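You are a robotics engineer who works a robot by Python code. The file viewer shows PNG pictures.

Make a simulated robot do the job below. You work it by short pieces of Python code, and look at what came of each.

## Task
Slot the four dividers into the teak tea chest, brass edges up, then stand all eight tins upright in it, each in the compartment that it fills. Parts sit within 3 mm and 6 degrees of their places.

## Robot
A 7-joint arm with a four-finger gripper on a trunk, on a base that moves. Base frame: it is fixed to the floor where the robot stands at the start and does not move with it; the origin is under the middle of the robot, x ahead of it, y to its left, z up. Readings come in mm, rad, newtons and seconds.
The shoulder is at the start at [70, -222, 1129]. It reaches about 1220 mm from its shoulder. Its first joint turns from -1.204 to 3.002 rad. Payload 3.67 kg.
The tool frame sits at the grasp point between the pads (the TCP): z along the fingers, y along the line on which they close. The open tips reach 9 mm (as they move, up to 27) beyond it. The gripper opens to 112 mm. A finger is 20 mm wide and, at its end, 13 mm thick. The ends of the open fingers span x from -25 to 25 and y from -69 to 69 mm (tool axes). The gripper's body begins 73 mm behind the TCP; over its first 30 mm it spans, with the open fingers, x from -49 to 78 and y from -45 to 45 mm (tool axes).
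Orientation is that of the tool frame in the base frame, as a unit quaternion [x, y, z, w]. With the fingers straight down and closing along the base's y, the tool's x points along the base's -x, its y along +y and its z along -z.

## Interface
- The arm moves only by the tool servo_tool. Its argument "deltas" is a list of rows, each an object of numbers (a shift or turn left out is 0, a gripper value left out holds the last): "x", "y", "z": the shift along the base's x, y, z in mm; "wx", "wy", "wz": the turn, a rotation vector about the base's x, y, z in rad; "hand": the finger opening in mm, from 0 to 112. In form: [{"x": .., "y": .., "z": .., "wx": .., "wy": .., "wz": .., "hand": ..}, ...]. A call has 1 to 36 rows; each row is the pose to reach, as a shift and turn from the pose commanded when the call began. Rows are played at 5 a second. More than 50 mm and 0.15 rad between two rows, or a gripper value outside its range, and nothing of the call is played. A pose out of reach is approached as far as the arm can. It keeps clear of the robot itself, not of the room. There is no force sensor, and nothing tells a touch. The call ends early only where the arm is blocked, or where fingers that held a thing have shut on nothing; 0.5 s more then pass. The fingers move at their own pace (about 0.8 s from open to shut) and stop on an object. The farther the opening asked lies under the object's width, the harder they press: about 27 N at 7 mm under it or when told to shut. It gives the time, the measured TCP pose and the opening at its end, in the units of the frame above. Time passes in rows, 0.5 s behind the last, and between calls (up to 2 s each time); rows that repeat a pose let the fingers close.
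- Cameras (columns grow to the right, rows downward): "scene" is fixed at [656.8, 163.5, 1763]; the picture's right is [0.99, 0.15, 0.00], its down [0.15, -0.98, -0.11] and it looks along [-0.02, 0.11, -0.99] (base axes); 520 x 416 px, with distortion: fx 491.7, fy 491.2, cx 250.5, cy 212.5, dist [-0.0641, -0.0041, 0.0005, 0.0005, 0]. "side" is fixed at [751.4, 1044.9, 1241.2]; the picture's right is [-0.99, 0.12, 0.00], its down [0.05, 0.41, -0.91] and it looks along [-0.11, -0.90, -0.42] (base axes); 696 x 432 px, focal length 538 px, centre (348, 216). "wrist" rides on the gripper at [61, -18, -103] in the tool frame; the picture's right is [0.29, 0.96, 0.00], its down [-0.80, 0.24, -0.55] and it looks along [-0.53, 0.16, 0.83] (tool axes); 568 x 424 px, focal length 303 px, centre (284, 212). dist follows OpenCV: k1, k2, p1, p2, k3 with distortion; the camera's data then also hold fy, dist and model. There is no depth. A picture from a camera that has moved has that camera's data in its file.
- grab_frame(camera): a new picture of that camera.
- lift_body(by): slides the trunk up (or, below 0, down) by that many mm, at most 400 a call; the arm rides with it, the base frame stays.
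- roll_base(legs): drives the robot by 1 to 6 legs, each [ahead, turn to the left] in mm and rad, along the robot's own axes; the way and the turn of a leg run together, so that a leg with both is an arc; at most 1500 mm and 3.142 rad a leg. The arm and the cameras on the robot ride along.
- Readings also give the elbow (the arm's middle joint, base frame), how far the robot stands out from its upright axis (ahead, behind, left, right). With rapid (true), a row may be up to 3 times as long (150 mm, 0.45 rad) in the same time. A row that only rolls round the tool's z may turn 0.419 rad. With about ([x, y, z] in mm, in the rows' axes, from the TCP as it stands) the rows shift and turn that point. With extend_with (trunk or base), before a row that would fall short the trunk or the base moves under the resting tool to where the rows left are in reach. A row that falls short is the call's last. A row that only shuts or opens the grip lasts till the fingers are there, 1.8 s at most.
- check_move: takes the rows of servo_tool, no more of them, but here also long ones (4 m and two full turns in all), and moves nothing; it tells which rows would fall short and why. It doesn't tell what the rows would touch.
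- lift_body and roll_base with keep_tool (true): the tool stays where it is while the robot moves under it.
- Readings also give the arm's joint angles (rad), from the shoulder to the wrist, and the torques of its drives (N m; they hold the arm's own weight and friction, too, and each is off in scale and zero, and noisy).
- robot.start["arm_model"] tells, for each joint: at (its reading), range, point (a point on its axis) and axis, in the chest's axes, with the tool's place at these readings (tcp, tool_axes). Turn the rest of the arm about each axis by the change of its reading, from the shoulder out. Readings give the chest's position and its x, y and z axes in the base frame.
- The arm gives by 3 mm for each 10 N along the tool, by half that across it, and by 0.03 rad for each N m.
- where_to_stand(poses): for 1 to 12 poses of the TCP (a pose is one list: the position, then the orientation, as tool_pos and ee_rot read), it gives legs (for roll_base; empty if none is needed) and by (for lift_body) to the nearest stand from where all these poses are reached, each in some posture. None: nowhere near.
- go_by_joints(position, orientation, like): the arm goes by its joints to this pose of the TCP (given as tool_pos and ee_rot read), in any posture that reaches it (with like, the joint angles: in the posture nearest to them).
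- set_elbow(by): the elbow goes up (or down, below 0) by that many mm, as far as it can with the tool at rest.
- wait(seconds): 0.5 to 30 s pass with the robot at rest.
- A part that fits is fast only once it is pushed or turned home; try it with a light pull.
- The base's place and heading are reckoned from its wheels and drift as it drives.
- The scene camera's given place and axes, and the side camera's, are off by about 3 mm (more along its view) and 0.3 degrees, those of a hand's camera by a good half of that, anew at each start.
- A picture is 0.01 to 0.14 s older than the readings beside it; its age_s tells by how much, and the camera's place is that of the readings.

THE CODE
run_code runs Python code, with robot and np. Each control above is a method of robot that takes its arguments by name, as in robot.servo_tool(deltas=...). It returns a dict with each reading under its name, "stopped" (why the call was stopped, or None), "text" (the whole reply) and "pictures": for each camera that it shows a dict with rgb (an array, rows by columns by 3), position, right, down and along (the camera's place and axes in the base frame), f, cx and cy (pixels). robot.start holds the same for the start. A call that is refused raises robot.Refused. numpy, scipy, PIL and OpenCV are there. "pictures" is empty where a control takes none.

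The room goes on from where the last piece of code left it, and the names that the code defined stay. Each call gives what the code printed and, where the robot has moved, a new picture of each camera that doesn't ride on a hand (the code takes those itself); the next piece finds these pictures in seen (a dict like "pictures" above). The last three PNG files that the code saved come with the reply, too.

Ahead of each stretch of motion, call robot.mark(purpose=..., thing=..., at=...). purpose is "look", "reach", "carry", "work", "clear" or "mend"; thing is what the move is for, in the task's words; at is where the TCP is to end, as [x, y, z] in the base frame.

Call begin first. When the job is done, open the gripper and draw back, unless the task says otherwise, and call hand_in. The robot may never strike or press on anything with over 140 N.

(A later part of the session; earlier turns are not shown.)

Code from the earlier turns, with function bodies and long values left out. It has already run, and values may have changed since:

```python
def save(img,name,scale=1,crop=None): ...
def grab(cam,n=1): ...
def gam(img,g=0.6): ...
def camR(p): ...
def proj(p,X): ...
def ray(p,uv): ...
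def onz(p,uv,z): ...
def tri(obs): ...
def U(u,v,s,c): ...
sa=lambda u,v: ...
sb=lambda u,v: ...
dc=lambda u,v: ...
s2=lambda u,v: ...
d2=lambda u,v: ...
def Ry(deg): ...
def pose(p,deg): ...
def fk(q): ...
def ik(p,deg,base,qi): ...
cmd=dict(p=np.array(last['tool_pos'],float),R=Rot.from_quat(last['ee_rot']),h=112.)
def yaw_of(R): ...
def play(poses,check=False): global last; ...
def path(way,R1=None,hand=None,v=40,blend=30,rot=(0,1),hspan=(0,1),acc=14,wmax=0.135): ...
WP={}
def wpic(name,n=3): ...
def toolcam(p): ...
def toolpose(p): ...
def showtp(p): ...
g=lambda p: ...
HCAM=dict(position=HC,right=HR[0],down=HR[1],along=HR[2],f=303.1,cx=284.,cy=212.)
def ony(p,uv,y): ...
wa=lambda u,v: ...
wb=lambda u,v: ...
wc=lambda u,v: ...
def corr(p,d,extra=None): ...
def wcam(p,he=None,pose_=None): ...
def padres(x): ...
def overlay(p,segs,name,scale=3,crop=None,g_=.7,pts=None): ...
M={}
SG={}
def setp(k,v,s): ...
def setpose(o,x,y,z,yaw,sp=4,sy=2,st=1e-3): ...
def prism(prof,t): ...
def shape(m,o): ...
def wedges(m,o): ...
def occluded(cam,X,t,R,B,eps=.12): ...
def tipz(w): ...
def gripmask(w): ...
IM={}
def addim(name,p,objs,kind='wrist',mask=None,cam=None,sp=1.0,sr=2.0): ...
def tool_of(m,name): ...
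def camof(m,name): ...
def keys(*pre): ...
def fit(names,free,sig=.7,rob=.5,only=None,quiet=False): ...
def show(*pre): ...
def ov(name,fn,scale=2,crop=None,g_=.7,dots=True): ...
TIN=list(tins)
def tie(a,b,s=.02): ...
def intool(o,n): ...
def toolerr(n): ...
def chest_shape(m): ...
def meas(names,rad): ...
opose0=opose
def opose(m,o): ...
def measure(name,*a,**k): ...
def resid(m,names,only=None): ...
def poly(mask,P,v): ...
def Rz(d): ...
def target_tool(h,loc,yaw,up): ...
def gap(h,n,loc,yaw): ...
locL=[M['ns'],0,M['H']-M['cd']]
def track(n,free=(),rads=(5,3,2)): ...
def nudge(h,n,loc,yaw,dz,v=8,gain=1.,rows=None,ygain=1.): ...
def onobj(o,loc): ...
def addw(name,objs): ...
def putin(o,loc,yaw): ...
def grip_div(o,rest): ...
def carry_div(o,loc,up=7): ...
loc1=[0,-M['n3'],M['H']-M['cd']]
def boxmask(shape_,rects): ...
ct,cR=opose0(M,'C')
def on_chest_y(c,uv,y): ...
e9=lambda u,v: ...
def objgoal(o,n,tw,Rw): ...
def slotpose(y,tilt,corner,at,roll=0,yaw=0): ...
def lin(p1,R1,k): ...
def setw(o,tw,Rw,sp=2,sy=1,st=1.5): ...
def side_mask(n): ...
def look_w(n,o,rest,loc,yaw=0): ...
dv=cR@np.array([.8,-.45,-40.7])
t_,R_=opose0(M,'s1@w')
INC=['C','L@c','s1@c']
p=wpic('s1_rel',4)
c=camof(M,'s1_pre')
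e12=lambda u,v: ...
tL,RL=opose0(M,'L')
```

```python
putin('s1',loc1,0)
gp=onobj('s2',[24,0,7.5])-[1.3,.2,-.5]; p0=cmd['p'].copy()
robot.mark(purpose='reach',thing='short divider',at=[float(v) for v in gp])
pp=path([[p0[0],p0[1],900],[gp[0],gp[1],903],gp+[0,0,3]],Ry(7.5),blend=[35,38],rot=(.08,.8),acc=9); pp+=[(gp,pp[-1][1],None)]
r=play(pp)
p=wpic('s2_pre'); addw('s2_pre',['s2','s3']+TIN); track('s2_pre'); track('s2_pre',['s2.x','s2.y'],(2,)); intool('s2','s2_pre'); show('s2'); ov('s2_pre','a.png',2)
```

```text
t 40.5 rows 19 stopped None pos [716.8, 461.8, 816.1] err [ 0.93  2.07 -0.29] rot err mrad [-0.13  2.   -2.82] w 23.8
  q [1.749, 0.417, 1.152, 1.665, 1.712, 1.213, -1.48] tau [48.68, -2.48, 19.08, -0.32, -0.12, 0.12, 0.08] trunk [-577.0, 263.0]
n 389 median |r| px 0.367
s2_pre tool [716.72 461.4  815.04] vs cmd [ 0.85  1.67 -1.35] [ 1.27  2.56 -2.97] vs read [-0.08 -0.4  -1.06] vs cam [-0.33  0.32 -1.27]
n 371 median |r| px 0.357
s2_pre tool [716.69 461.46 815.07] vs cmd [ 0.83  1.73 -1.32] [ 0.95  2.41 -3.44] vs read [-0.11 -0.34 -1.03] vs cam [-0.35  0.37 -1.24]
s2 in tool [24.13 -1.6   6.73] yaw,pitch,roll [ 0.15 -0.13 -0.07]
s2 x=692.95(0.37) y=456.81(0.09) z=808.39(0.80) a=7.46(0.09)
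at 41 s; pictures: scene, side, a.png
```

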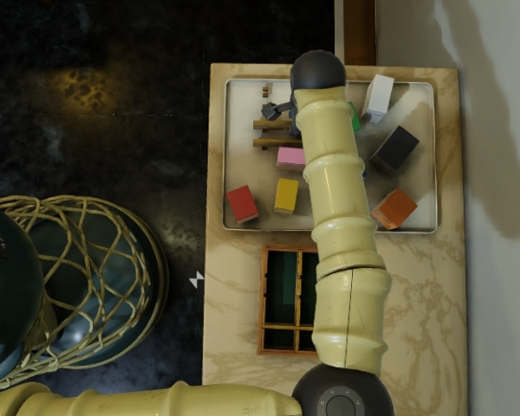

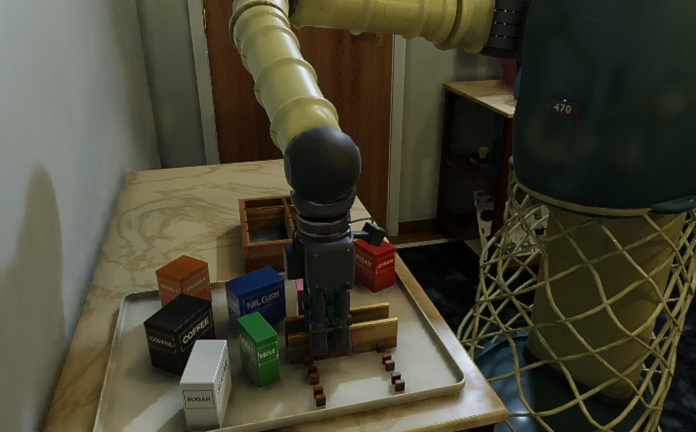

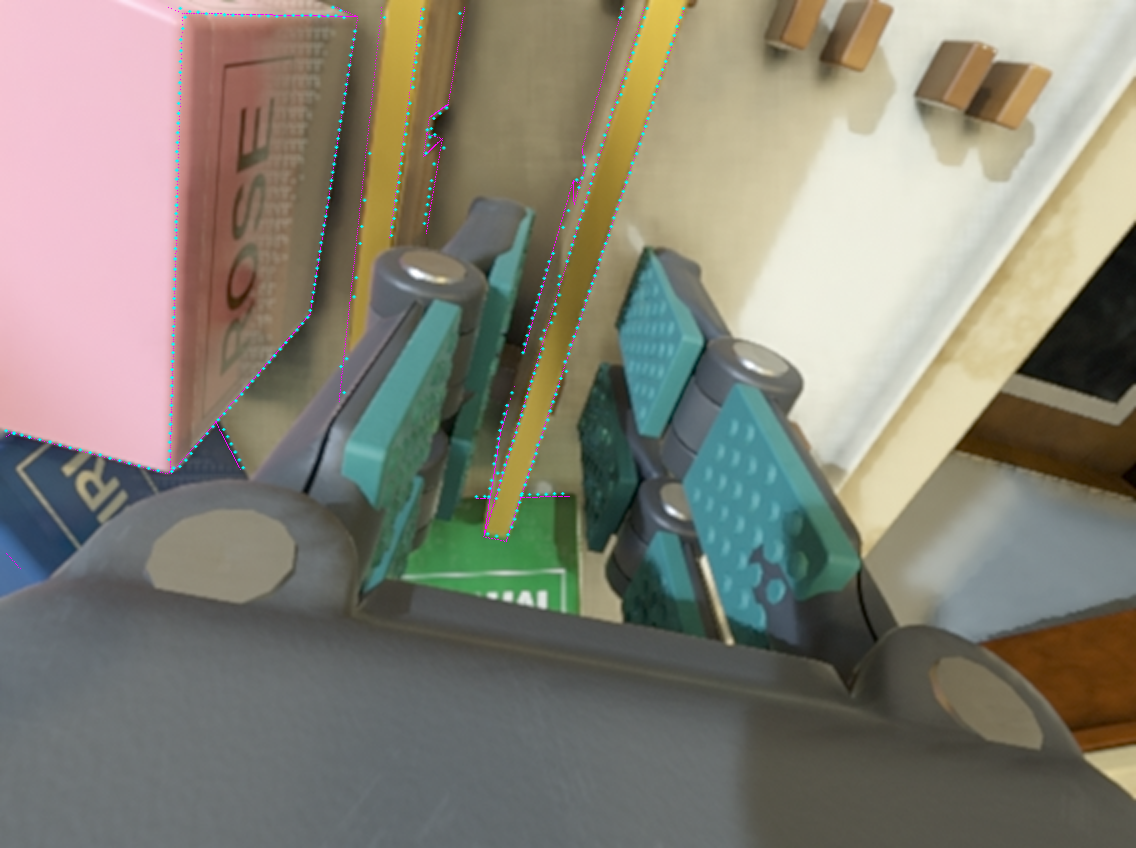

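```python
def grip_div(o,rest,gain=1.):
    d,e=intool(o,o+'_pre'); pg=cmd['p']+cmd['R'].apply([0,(d[1]-.2)*gain,0])
    r=play([(pg,cmd['R'],None),(pg,cmd['R'],0)])
    n=o+'_grip'; p=wpic(n); addw(n,rest+TIN); track(n); d,e=intool(o,n)
    setpose(o+'@h',-d[0],0.2,-d[2],0,sp=.3,sy=.1,st=.3); setp(o+'@h.p',e[1],.1)
    addw(n,[o+'@h']+rest+TIN); track(n,[o+'@h'],(3,2)); show(o+'@h'); return r
r=grip_div('s2',['s3']); ov('s2_grip','a.png',2)
cr=lambda n:gam(WP[n]['flt'],.7)[60:300,200:400]
save(np.hstack([cr('L_grip'),cr('L_hi'),cr('s1_grip'),cr('s2_grip')]),'b.png',2)
```

```text
s2 in tool [24.13 -1.6   6.73] yaw,pitch,roll [ 0.15 -0.13 -0.07]
t 41.2 rows 2 stopped None pos [717.2, 459.0, 817.4] err [1.1  1.05 1.01] rot err mrad [ 4.38 -5.73 -2.82] w 5.8
  q [1.754, 0.422, 1.148, 1.676, 1.702, 1.21, -1.473] tau [48.06, -2.36, 19.2, -0.11, 0.09, 0.45, 0.02] trunk [-577.0, 263.0]
n 260 median |r| px 0.506
s2_grip tool [717.54 458.28 817.46] vs cmd [1.43 0.33 1.07] [ 6.72 -4.69 -2.49] vs read [ 0.34 -0.72  0.06] vs cam [0.32 0.04 0.16]
s2 in tool [24.62  1.64  8.95] yaw,pitch,roll [ 0.1   0.32 -0.35]
n 337 median |r| px 0.476
s2_grip tool [717.53 458.29 817.48] vs cmd [1.43 0.34 1.1 ] [ 6.61 -4.69 -2.49] vs read [ 0.33 -0.71  0.08] vs cam [0.31 0.05 0.18]
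s2@h x=-24.61(0.26) y=-0.13(0.06) z=-8.96(0.29) a=0.08(0.08) r=0.32(0.27) p=0.30(0.10)
at 41 s; pictures: scene, side, a.png, b.png
```

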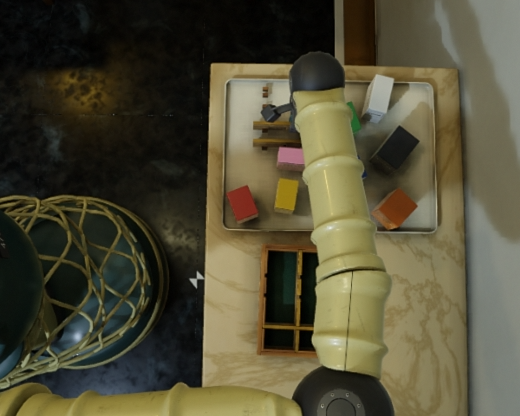

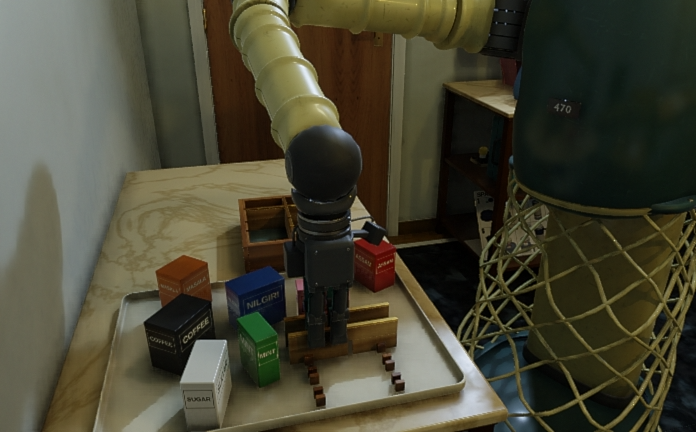

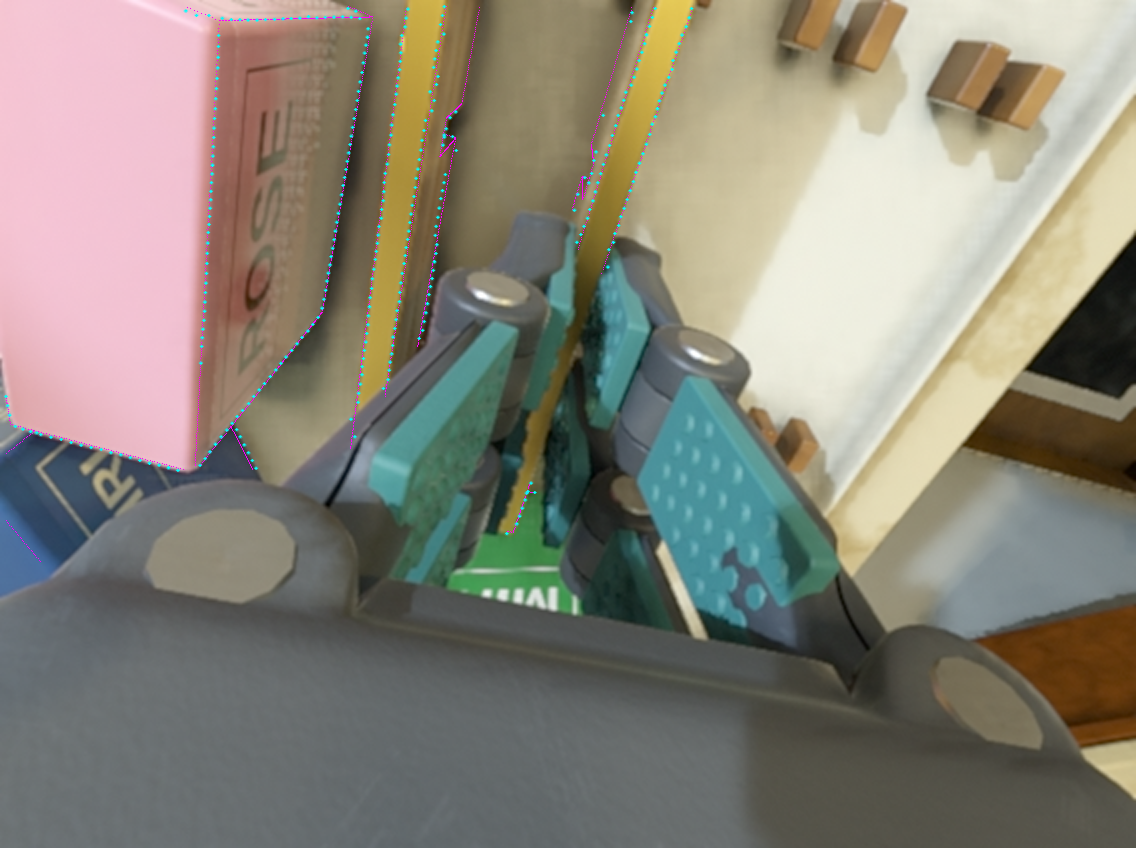

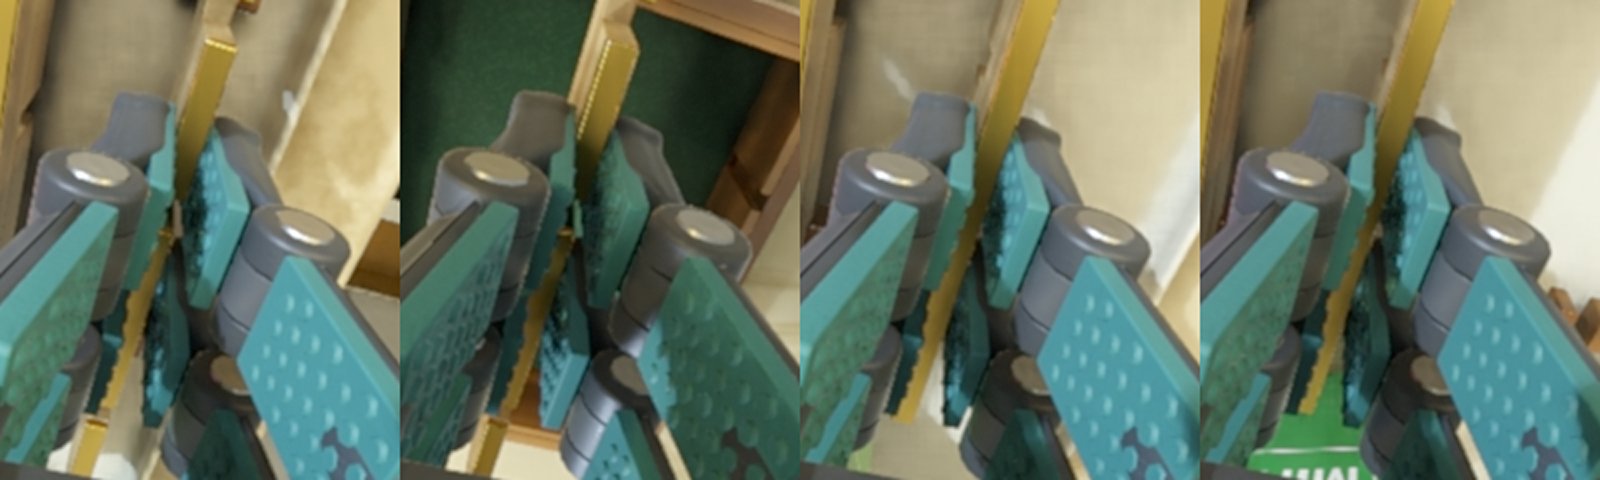

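```python
loc2=[0,-M['n2'],M['H']-M['cd']]
tp,tR=target_tool('s2@h',loc2,0,0)
robot.mark(purpose='carry',thing='short divider',at=[float(v) for v in tp])
p0=cmd['p']+cmd['R'].apply([0,.6,0])
r=play([(p0+[0,0,z],cmd['R'],None) for z in (1.5,6,12,18)])
p=wpic('s2_up'); addw('s2_up',['s2@h','s3']+TIN); track('s2_up'); intool('s2','s2_up'); ov('s2_up','a.png',2)
save(np.hstack([cr('s2_grip'),cr('s2_up')]),'b.png',3)
```

```text
t 42.4 rows 4 stopped None pos [714.1, 458.3, 834.6] err [-1.93 -0.24  0.21] rot err mrad [ 2.39 -5.86 -2.82] w 5.8
  q [1.773, 0.426, 1.155, 1.684, 1.717, 1.225, -1.473] tau [48.68, -2.05, 18.95, -0.31, 0.01, 0.31, -0.02] trunk [-577.0, 263.0]
n 384 median |r| px 0.527
s2_up tool [715.67 457.24 833.11] vs cmd [-0.36 -1.31 -1.28] [ 4.47 -5.37 -3.37] vs read [ 1.57 -1.06 -1.49] vs cam [-0.33 -0.62 -1.62]
s2 in tool [22.73  2.38 24.6 ] yaw,pitch,roll [ 0.15  0.34 -0.21]
at 42 s; pictures: scene, side, a.png, b.png
```

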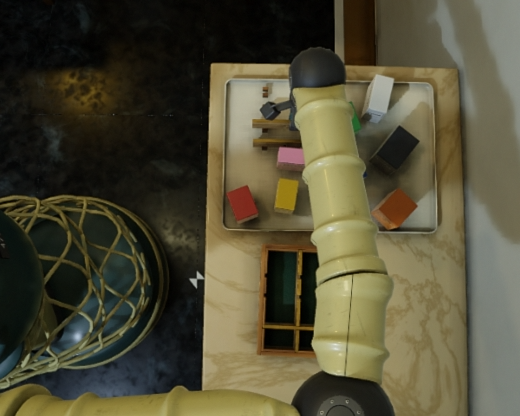

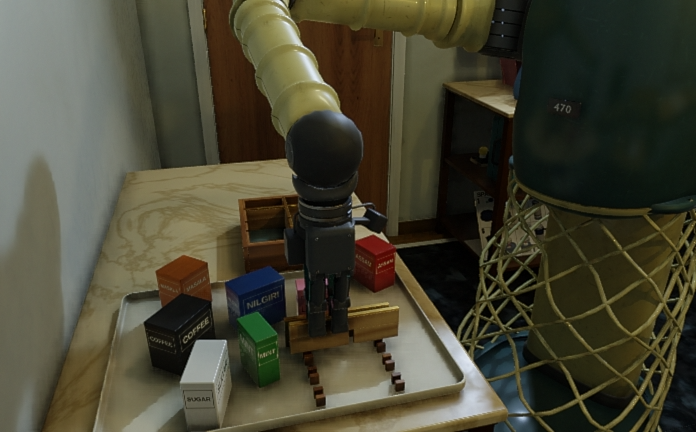

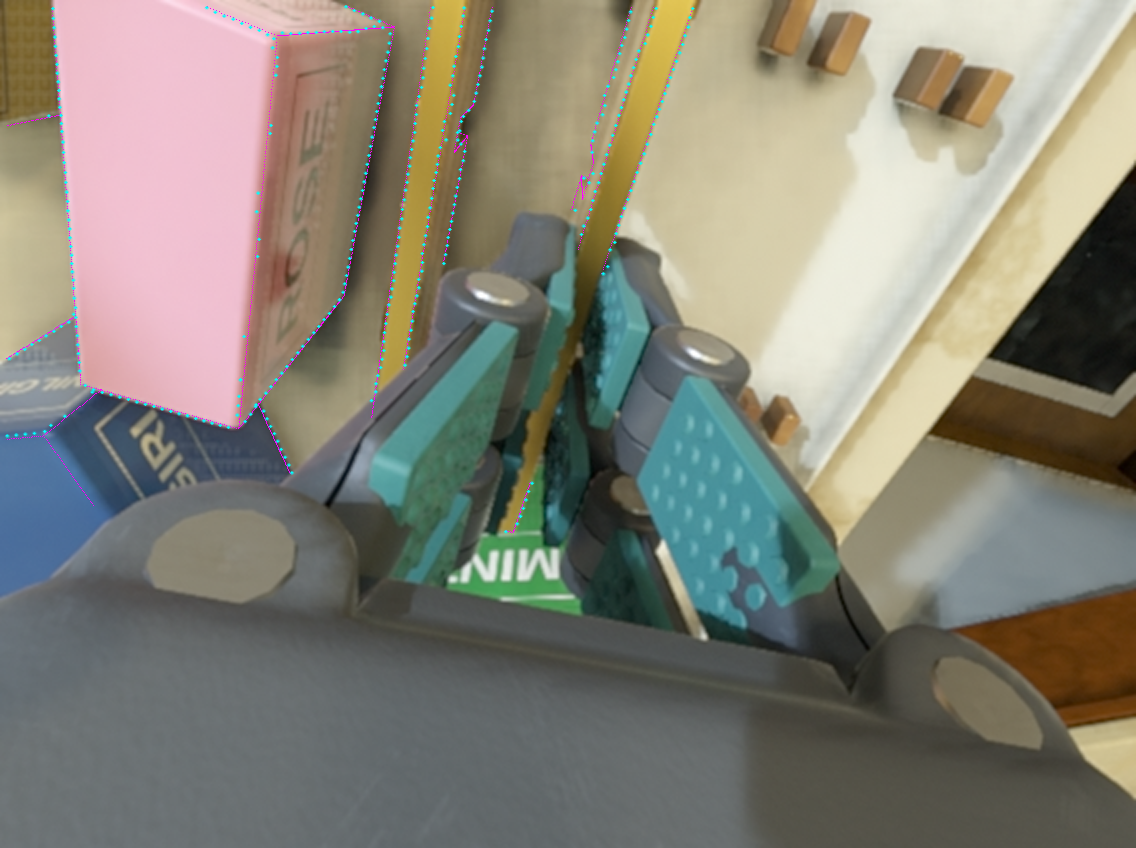

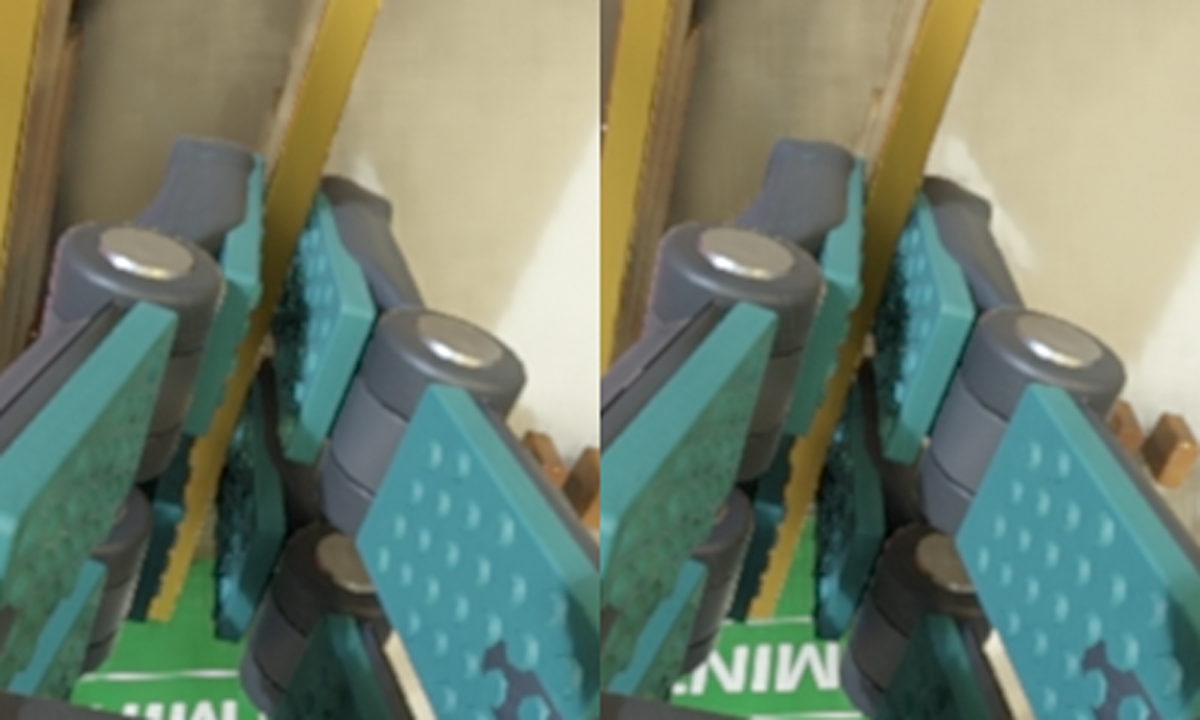

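```python
def carry_div(o,loc,rest,up=6):
    tp,tR=target_tool(o+'@h',loc,0,M['cd']+up); tp=tp-[-.2,.2,0]
    p0=cmd['p']; zc=834.2+M['H']-M[o+'@h.z']+26
    pp=path([[p0[0],p0[1],zc+6],[tp[0],tp[1],zc],tp+[0,0,2.5]],Ry(yaw_of(tR)),blend=[24,32],rot=(.2,.8),acc=9)
    pp+=[(tp,pp[-1][1],None)]
    r=play(pp); return look_h(o+'_lo',o+'@h',rest,loc)
def look_h(n,o,rest,loc,yaw=0,free=True):
    wpic(n); objs=[o]+INC+rest; addw(n,objs); track(n)
    addim('Dn',grab('side',6),objs,'fixed',mask=side_mask(n),cam='side'); IM['Dn']['tool']=n
    for rad in (3,2):
        meas([n,'Dn'],rad); fit([n,'Dn'],keys(o,n) if free else keys(n),rob=rad/4,quiet=True)
    show(o); ov(n,'a.png',2); ov('Dn','b.png',9,(225,150,355,270),g_=.55,dots=False); return gap(o,n,loc,yaw)
setpose('s2@h',-24.6,.2,-9.2,0,sp=.35,sy=.1,st=.3); setp('s2@h.p',.2,.3)
d=carry_div('s2',loc2,['s3']+TIN)
```

```text
t 46.0 rows 17 stopped None pos [786.6, 120.5, 875.5] err [-0.71  1.05 -0.02] rot err mrad [ 4.09 -1.81 -0.1 ] w 5.8
  q [1.946, 1.115, 1.058, 2.11, 1.618, 1.335, -1.684] tau [33.13, -12.28, 18.69, 1.53, -0.09, 0.18, 0.08] trunk [-577.0, 263.0]
n 838 median |r| px 0.373
s2_lo tool [786.65 118.87 875.6 ] vs cmd [-0.66 -0.57  0.08] [ 6.29 -0.79 -2.02] vs read [ 0.05 -1.63  0.1 ] vs cam [-0.57 -0.92  0.31]
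s2@h x=-24.37(0.25) y=0.19(0.05) z=-9.04(0.23) a=-0.09(0.07) r=-0.02(0.11) p=0.34(0.22)
off its place (bottom ends, top): [-0.51 -0.11 52.22] [-0.51 -0.63 51.54] [-0.31 -0.64 51.88]
at 46 s; pictures: scene, side, a.png, b.png
```

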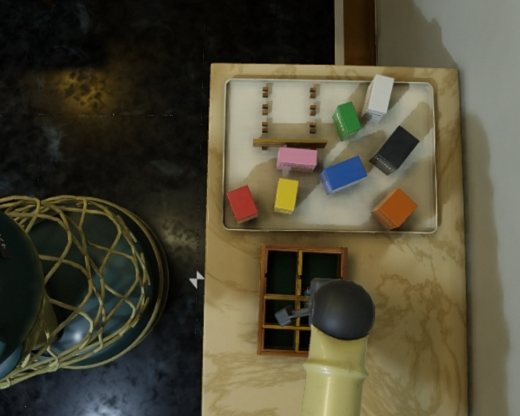

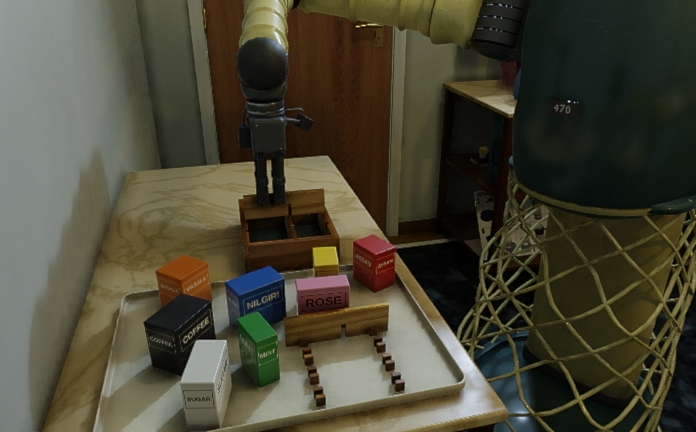

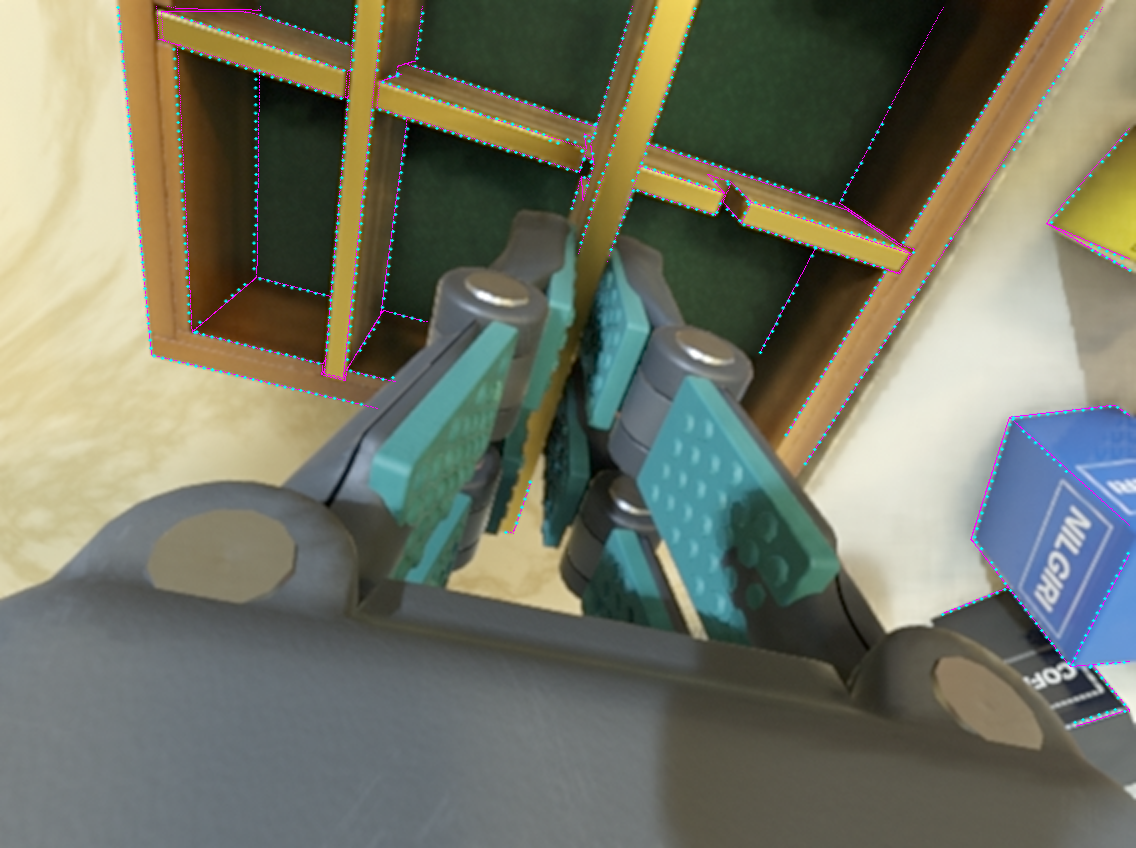

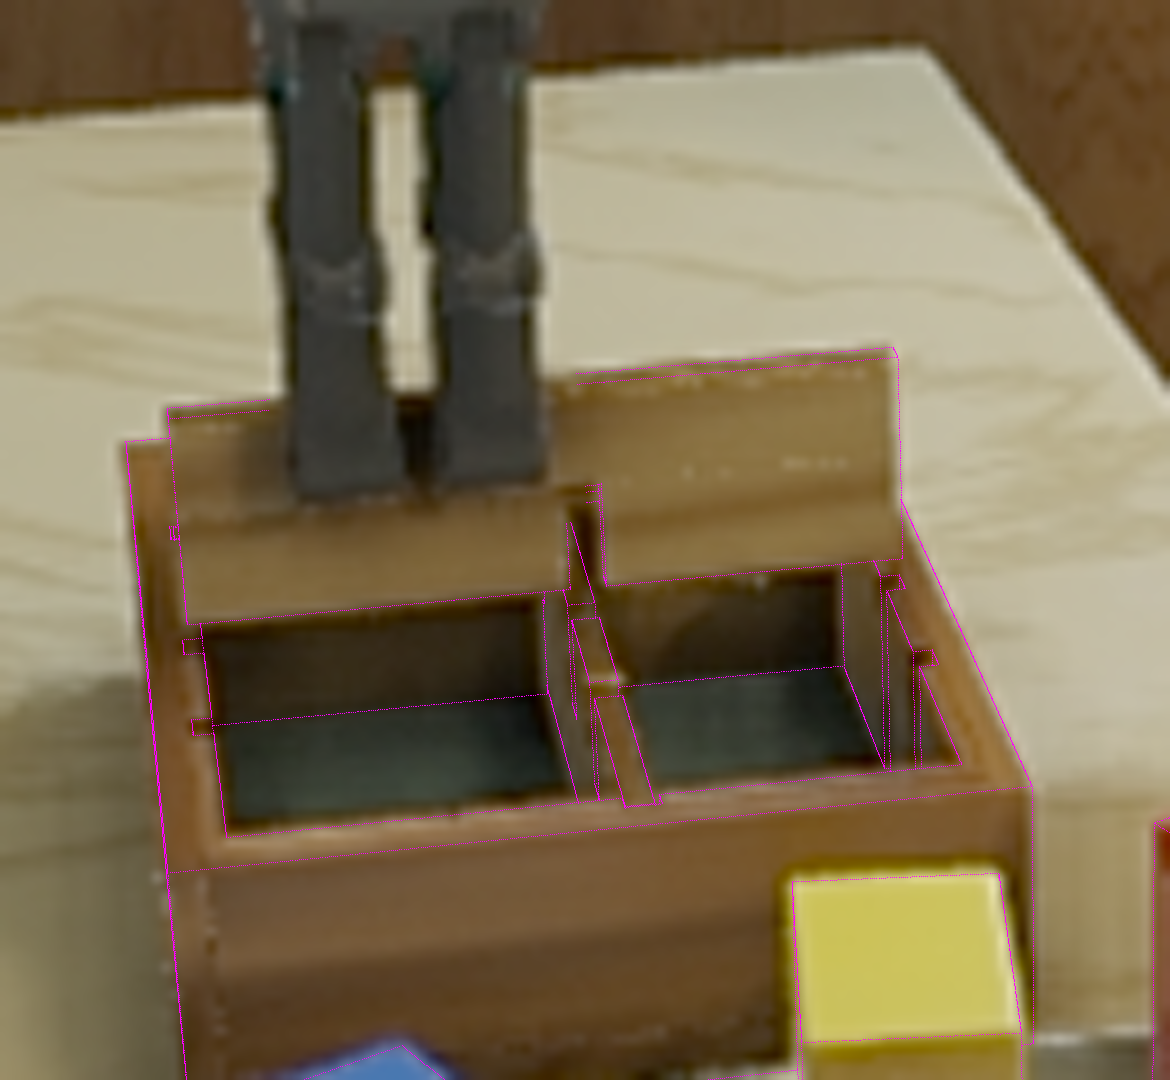

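```python
addw('s2_lo',['s2@h']+INC); SG['s1@c.z']=(M['s1@c.z'],1.)
track('s2_lo',['L@c','s1@c'],(2,2)); gap('s1@c','s2_lo',loc1,0); gap('L@c','s2_lo',locL,-90); d=gap('s2@h','s2_lo',loc2,0)
r=play(nudge('s2@h','s2_lo',loc2,0,d[:2,2].min()-M['cd']-1.5,gain=.7,ygain=.5))
d=look_h('s2_lo2','s2@h',[],loc2,free=False)
```

```text
n 714 median |r| px 0.235
n 724 median |r| px 0.233
s2_lo tool [786.24 119.37 875.49] vs cmd [-1.07 -0.08 -0.02] [ 3.83 -3.73 -3.  ] vs read [-0.36 -1.13 -0.01] vs cam [-0.98 -0.42  0.2 ]
off its place (bottom ends, top): [0.   0.78 0.54] [0.   0.76 0.54] [0.   0.77 0.54]
off its place (bottom ends, top): [0.06 0.3  0.25] [0.37 0.3  0.25] [0.22 0.3  0.25]
off its place (bottom ends, top): [-0.73  0.38 51.84] [-0.74 -0.29 51.57] [-0.65 -0.1  51.7 ]
correction [0.51 0.05 0.  ] 0.13072647646979538
t 46.8 rows 2 stopped None pos [787.9, 118.5, 871.0] err [ 0.08 -1.   -0.02] rot err mrad [ 4.09 -1.81 -2.38] w 5.8
  q [1.939, 1.114, 1.052, 2.107, 1.611, 1.328, -1.684] tau [32.33, -11.96, 18.97, 1.37, -0.06, 0.03, -0.09] trunk [-577.0, 263.0]
n 725 median |r| px 0.254
s2_lo2 tool [787.12 119.55 870.35] vs cmd [-0.7   0.05 -0.68] [ 4.25 -3.84 -5.05] vs read [-0.78  1.05 -0.65] vs cam [-0.94  0.19 -0.88]
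s2@h x=-24.37(0.25) y=0.19(0.05) z=-9.04(0.23) a=-0.09(0.07) r=-0.02(0.11) p=0.34(0.22)
off its place (bottom ends, top): [ 0.16  0.48 46.7 ] [ 0.16 -0.16 46.43] [ 0.24 -0.   46.56]
at 47 s; pictures: scene, side, a.png, b.png
```

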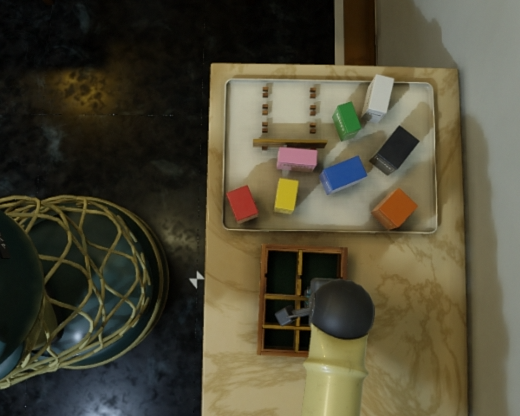

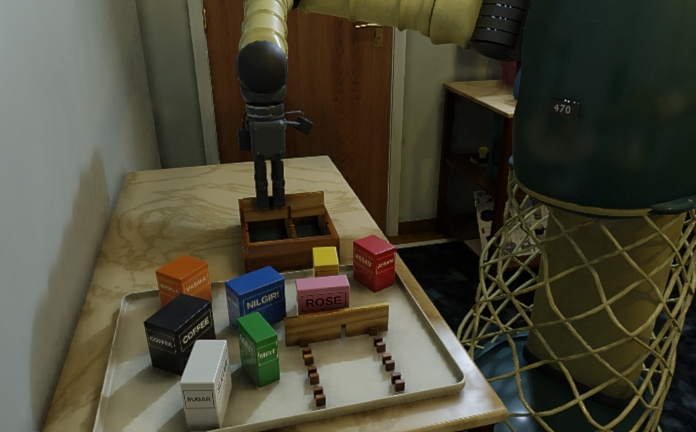

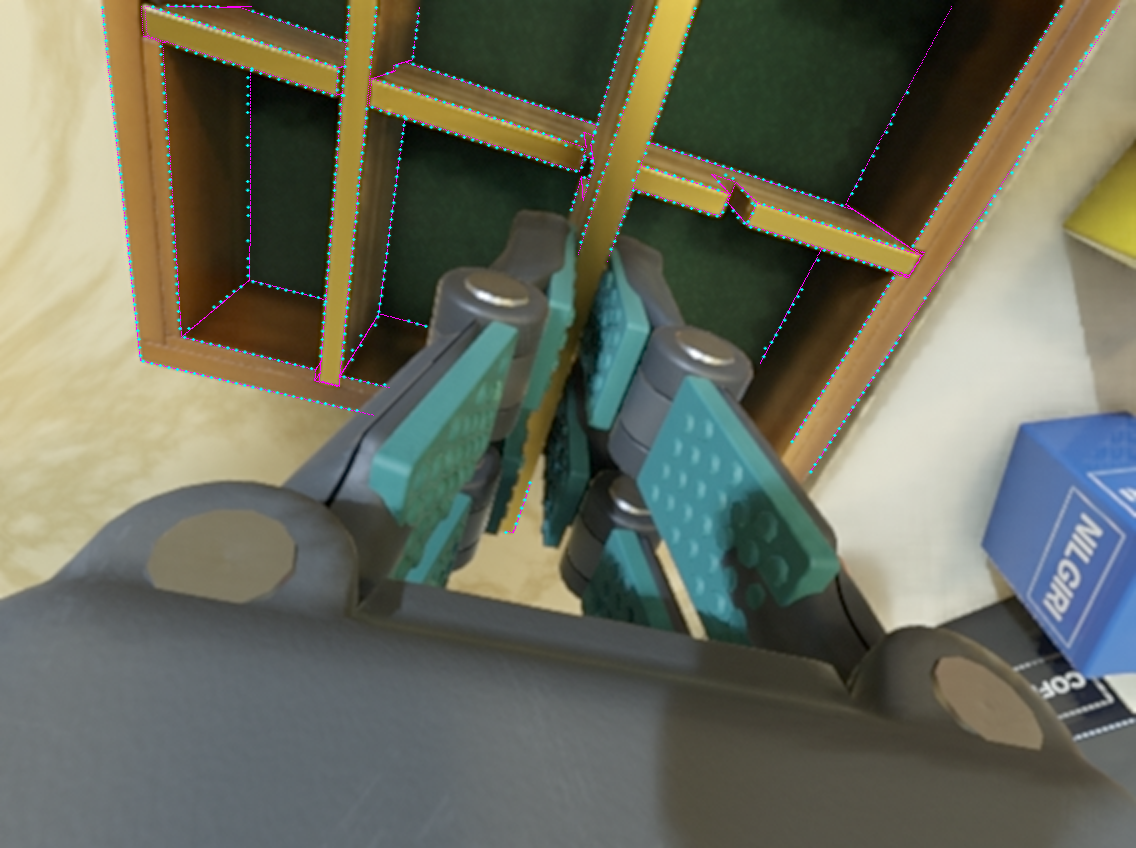

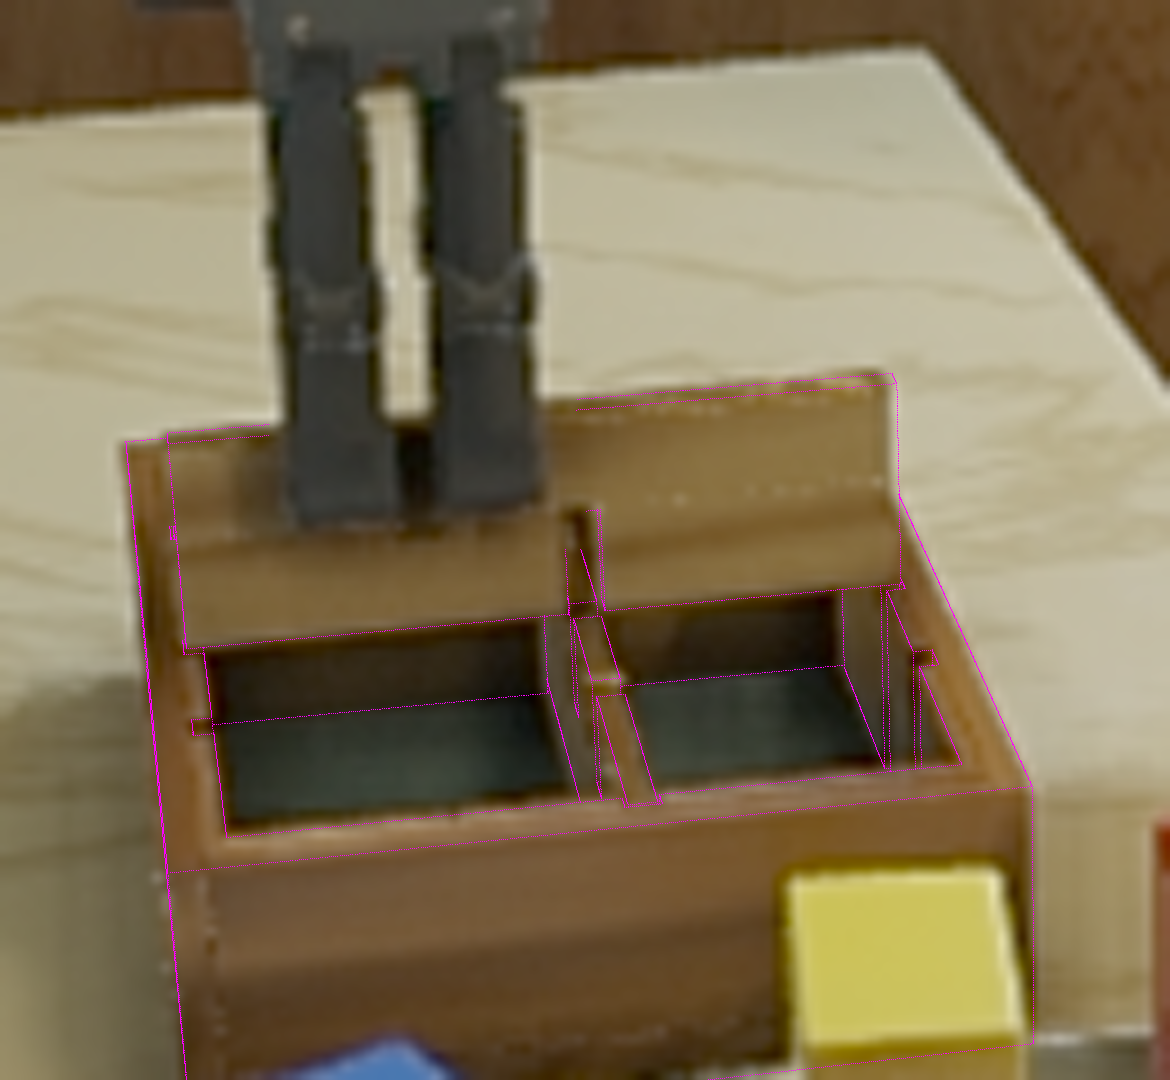

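```python
def insert_div(o,n,loc,bias=(0,0)):
    h=o+'@h'; rows=nudge(h,n,loc,0,5.0,gain=.8,ygain=0,rows=3); rows=[(p+[bias[0],bias[1],0],R,g) for p,R,g in rows]
    r=play(rows); d=look_h(o+'_in',h,[],loc,free=False)
    lag=tool_of(M,o+'_in')[0][2]-cmd['p'][2]; res=np.median(abs(resid(M,[o+'_in'],[h]))); print('lag',lag,'held res',res)
    if d[:2,2].max()<M['cd']-2.5 and lag<1.2 and res<.5:
        dv=np.array([0,0,-d[2,2]-1.3])-cR@np.r_[d[:2,:2].mean(0)*.7,0]
        robot.mark(purpose='work',thing='short divider',at=[float(v) for v in cmd['p']+dv])
        r=play(path([cmd['p']+dv],v=10,acc=4)); d=look_h(o+'_home',h,[],loc,free=False)
    return d
d=insert_div('s2','s2_lo2',loc2,bias=(-.1,0))
```

```text
correction [-0.12 -0.14  0.  ] 0.0
t 47.7 rows 3 stopped None pos [787.3, 120.0, 865.5] err [-0.3   0.64 -0.52] rot err mrad [ 4.09 -1.81 -2.38] w 5.8
  q [1.934, 1.114, 1.049, 2.107, 1.606, 1.321, -1.684] tau [32.93, -11.82, 18.96, 1.42, -0.01, 0.18, -0.03] trunk [-577.0, 263.0]
n 738 median |r| px 0.259
s2_in tool [786.71 119.13 865.75] vs cmd [-0.89 -0.23 -0.28] [ 4.75 -4.03 -5.02] vs read [-0.59 -0.87  0.25] vs cam [-0.81  0.01  0.  ]
s2@h x=-24.37(0.25) y=0.19(0.05) z=-9.04(0.23) a=-0.09(0.07) r=-0.02(0.11) p=0.34(0.22)
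off its place (bottom ends, top): [-0.26  0.12 42.08] [-0.26 -0.51 41.85] [-0.19 -0.38 41.96]
lag -0.2700405700993542 held res 0.1837990212360597
t 49.4 rows 7 stopped None pos [786.6, 120.1, 823.9] err [-1.17  0.59  1.14] rot err mrad [ 4.18 -3.81 -0.38] w 5.8
  q [1.885, 1.098, 1.012, 2.096, 1.552, 1.258, -1.67] tau [32.05, -9.39, 17.15, 0.89, -0.29, 0.28, 0.08] trunk [-577.0, 263.0]
n 742 median |r| px 0.293
s2_home tool [786.65 119.81 823.5 ] vs cmd [-1.12  0.3   0.74] [ 9.75 -5.69 -2.04] vs read [ 0.05 -0.29 -0.4 ] vs cam [-0.73  0.55 -0.13]
s2@h x=-24.37(0.25) y=0.19(0.05) z=-9.04(0.23) a=-0.09(0.07) r=-0.02(0.11) p=0.34(0.22)
off its place (bottom ends, top): [-0.15  0.78 -0.39] [-0.15  0.59 -0.29] [-0.18  0.28 -0.34]
at 49 s; pictures: scene, side, a.png, b.png
```

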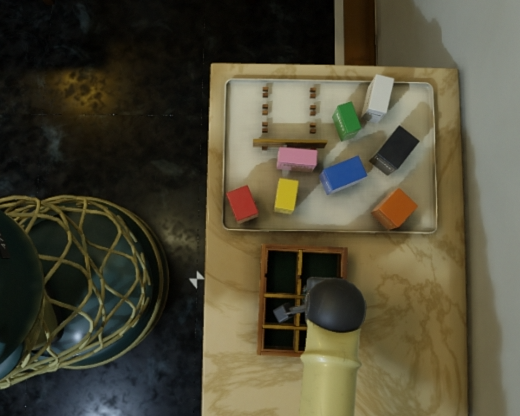

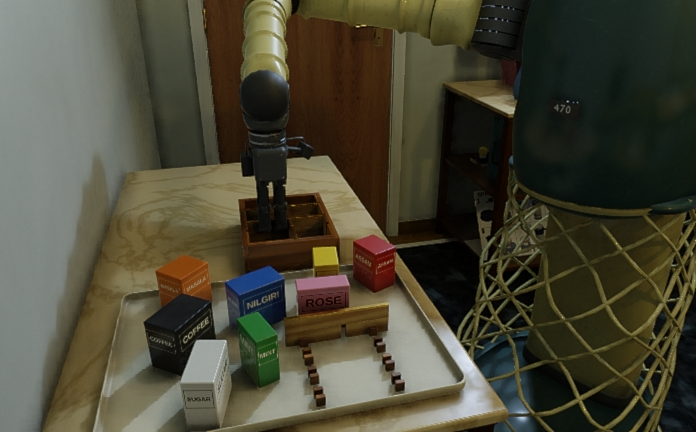

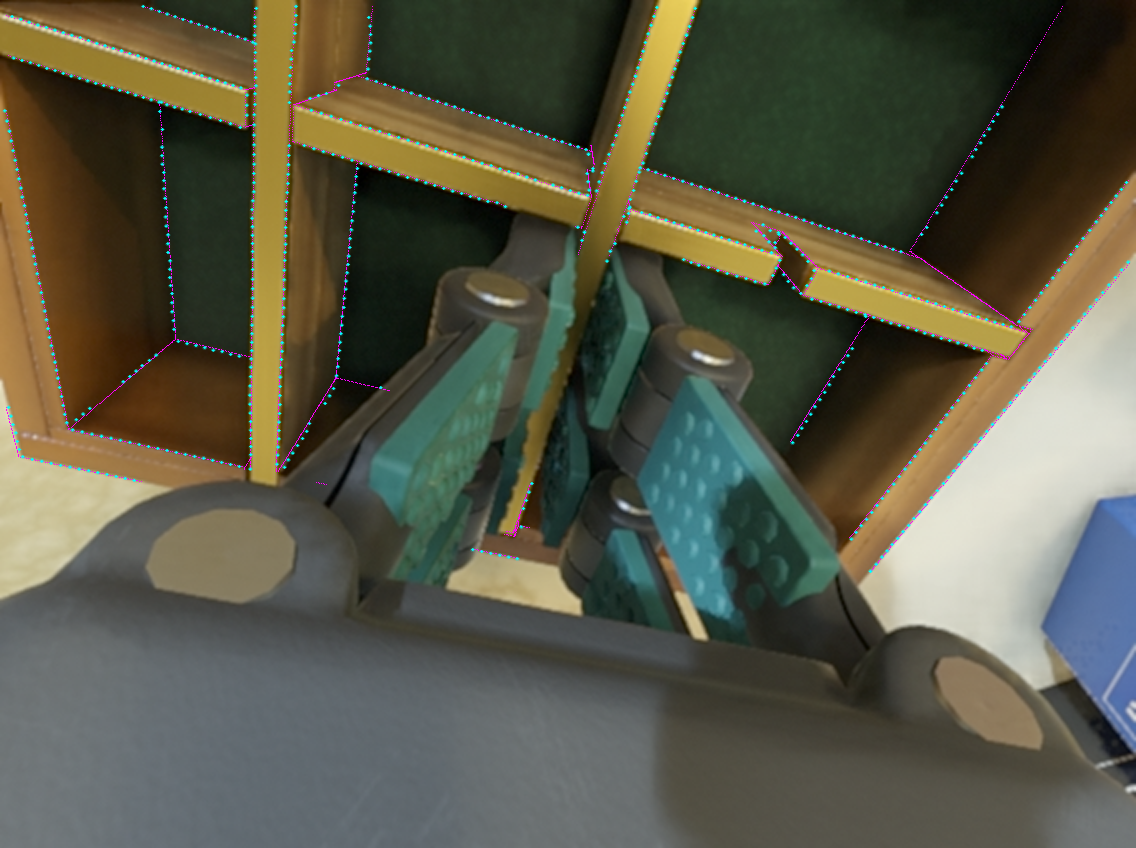

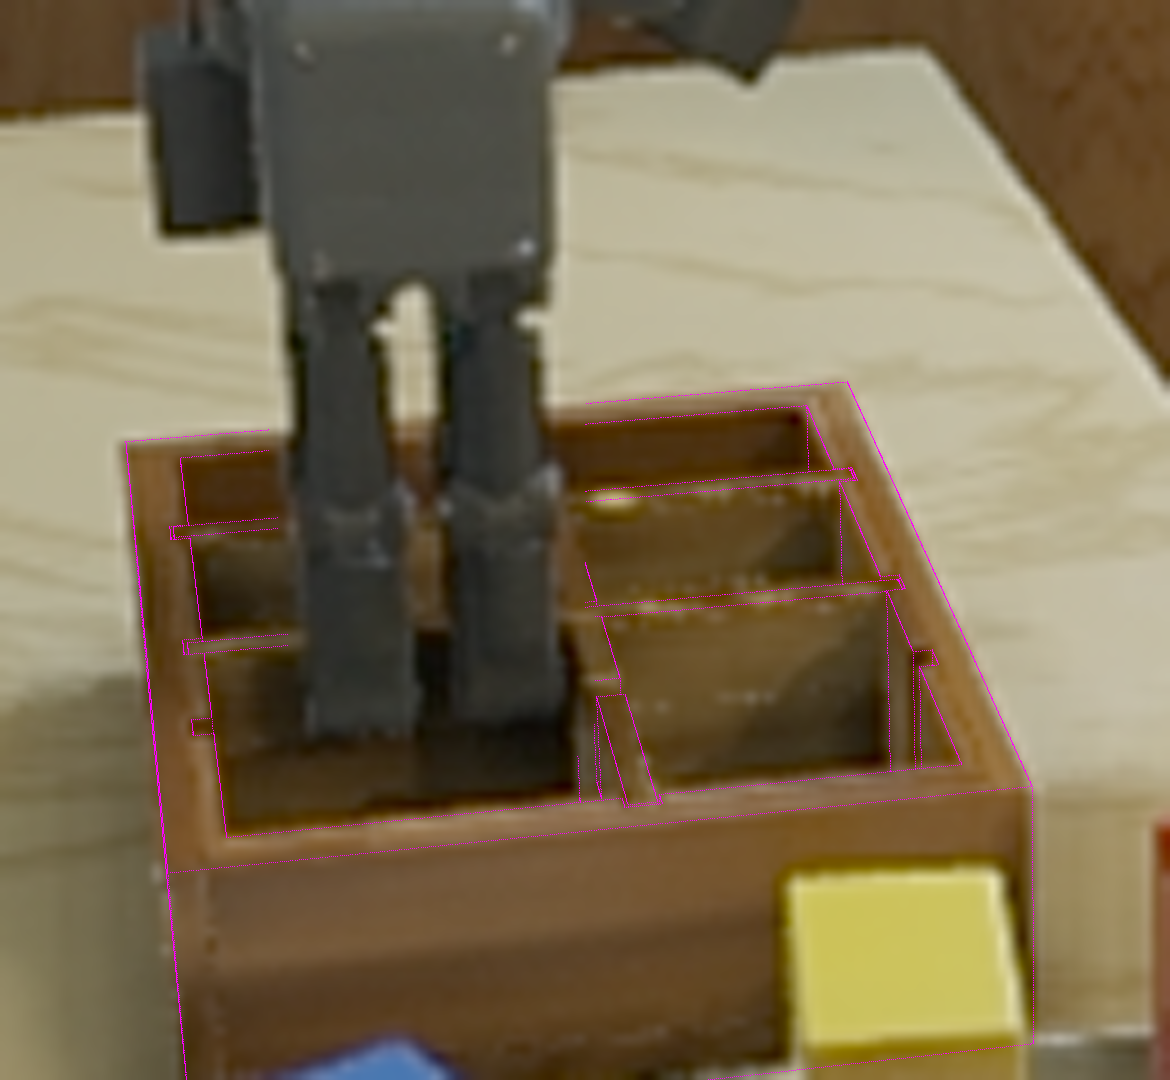

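```python
putin('s2',loc2,0); INC=['C','L@c','s1@c','s2@c']
hc=corr(HCAM,[M[f'he.{i}'] for i in range(6)])
def onx(p,uv,x):
    d=ray(p,uv); o=np.array(p['position']); return o+d*(x-o[0])/d[0]
for uv in [(458,128),(272,97),(248,158),(172,250),(350,360),(293,335)]: print(onx(hc,wa(*uv),24))
for uv in [(336,258),(455,275),(398,258),(395,240),(392,290)]: print('joint',onx(hc,np.array(uv)/2,25.5))
names=['S0','D0','L_above','L_pre','s1_pre','s2_pre','s2_grip','s2_up']
for n in ('s2_pre','s2_grip','s2_up'): pass
setp('s3.r',0,.3)
meas(names,2); fit(names,keys('pink.x','pink.y','pink.a','s3.x','s3.y','s3.a','s3.r',*names[2:])); show('pink','s3')
t3,R3=opose0(M,'s3')
for sx in (-1,1): print((onobj('pink',[sx*M['pink.L']/2,M['pink.W']/2,0])-t3)@Rz(M['s3.a']))
save(gam(WP['s2_up']['flt'],.8),'a.png',8,(200,90,390,220)); ov('s2_up','b.png',4,(0,0,280,240))
```

```text
[ 24.   -17.15  30.86]
[ 24.   -29.62  24.44]
[ 24.   -28.72   9.85]
[ 24.   -29.44  -9.14]
[ 24.   -18.92 -17.09]
[ 24.   -21.96 -15.96]
joint [ 25.5  -36.63 -26.72]
joint [ 25.5  -21.82 -21.24]
joint [ 25.5  -29.94 -20.93]
joint [ 25.5  -31.88 -14.47]
joint [ 25.5  -28.19 -31.67]
n 4530 median |r| px 0.247
pink x=715.61(0.09) y=384.48(0.05) z=834.16(0.79) a=3.16(0.06) L=73.03(0.22) W=29.69(0.26)
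s3 x=698.02(0.10) y=419.05(0.04) z=808.38(0.80) a=7.32(0.04) r=0.10(0.06)
[-22.3  -19.07  25.78]
[ 50.54 -24.38  25.78]
at 49 s; pictures: a.png, b.png
```

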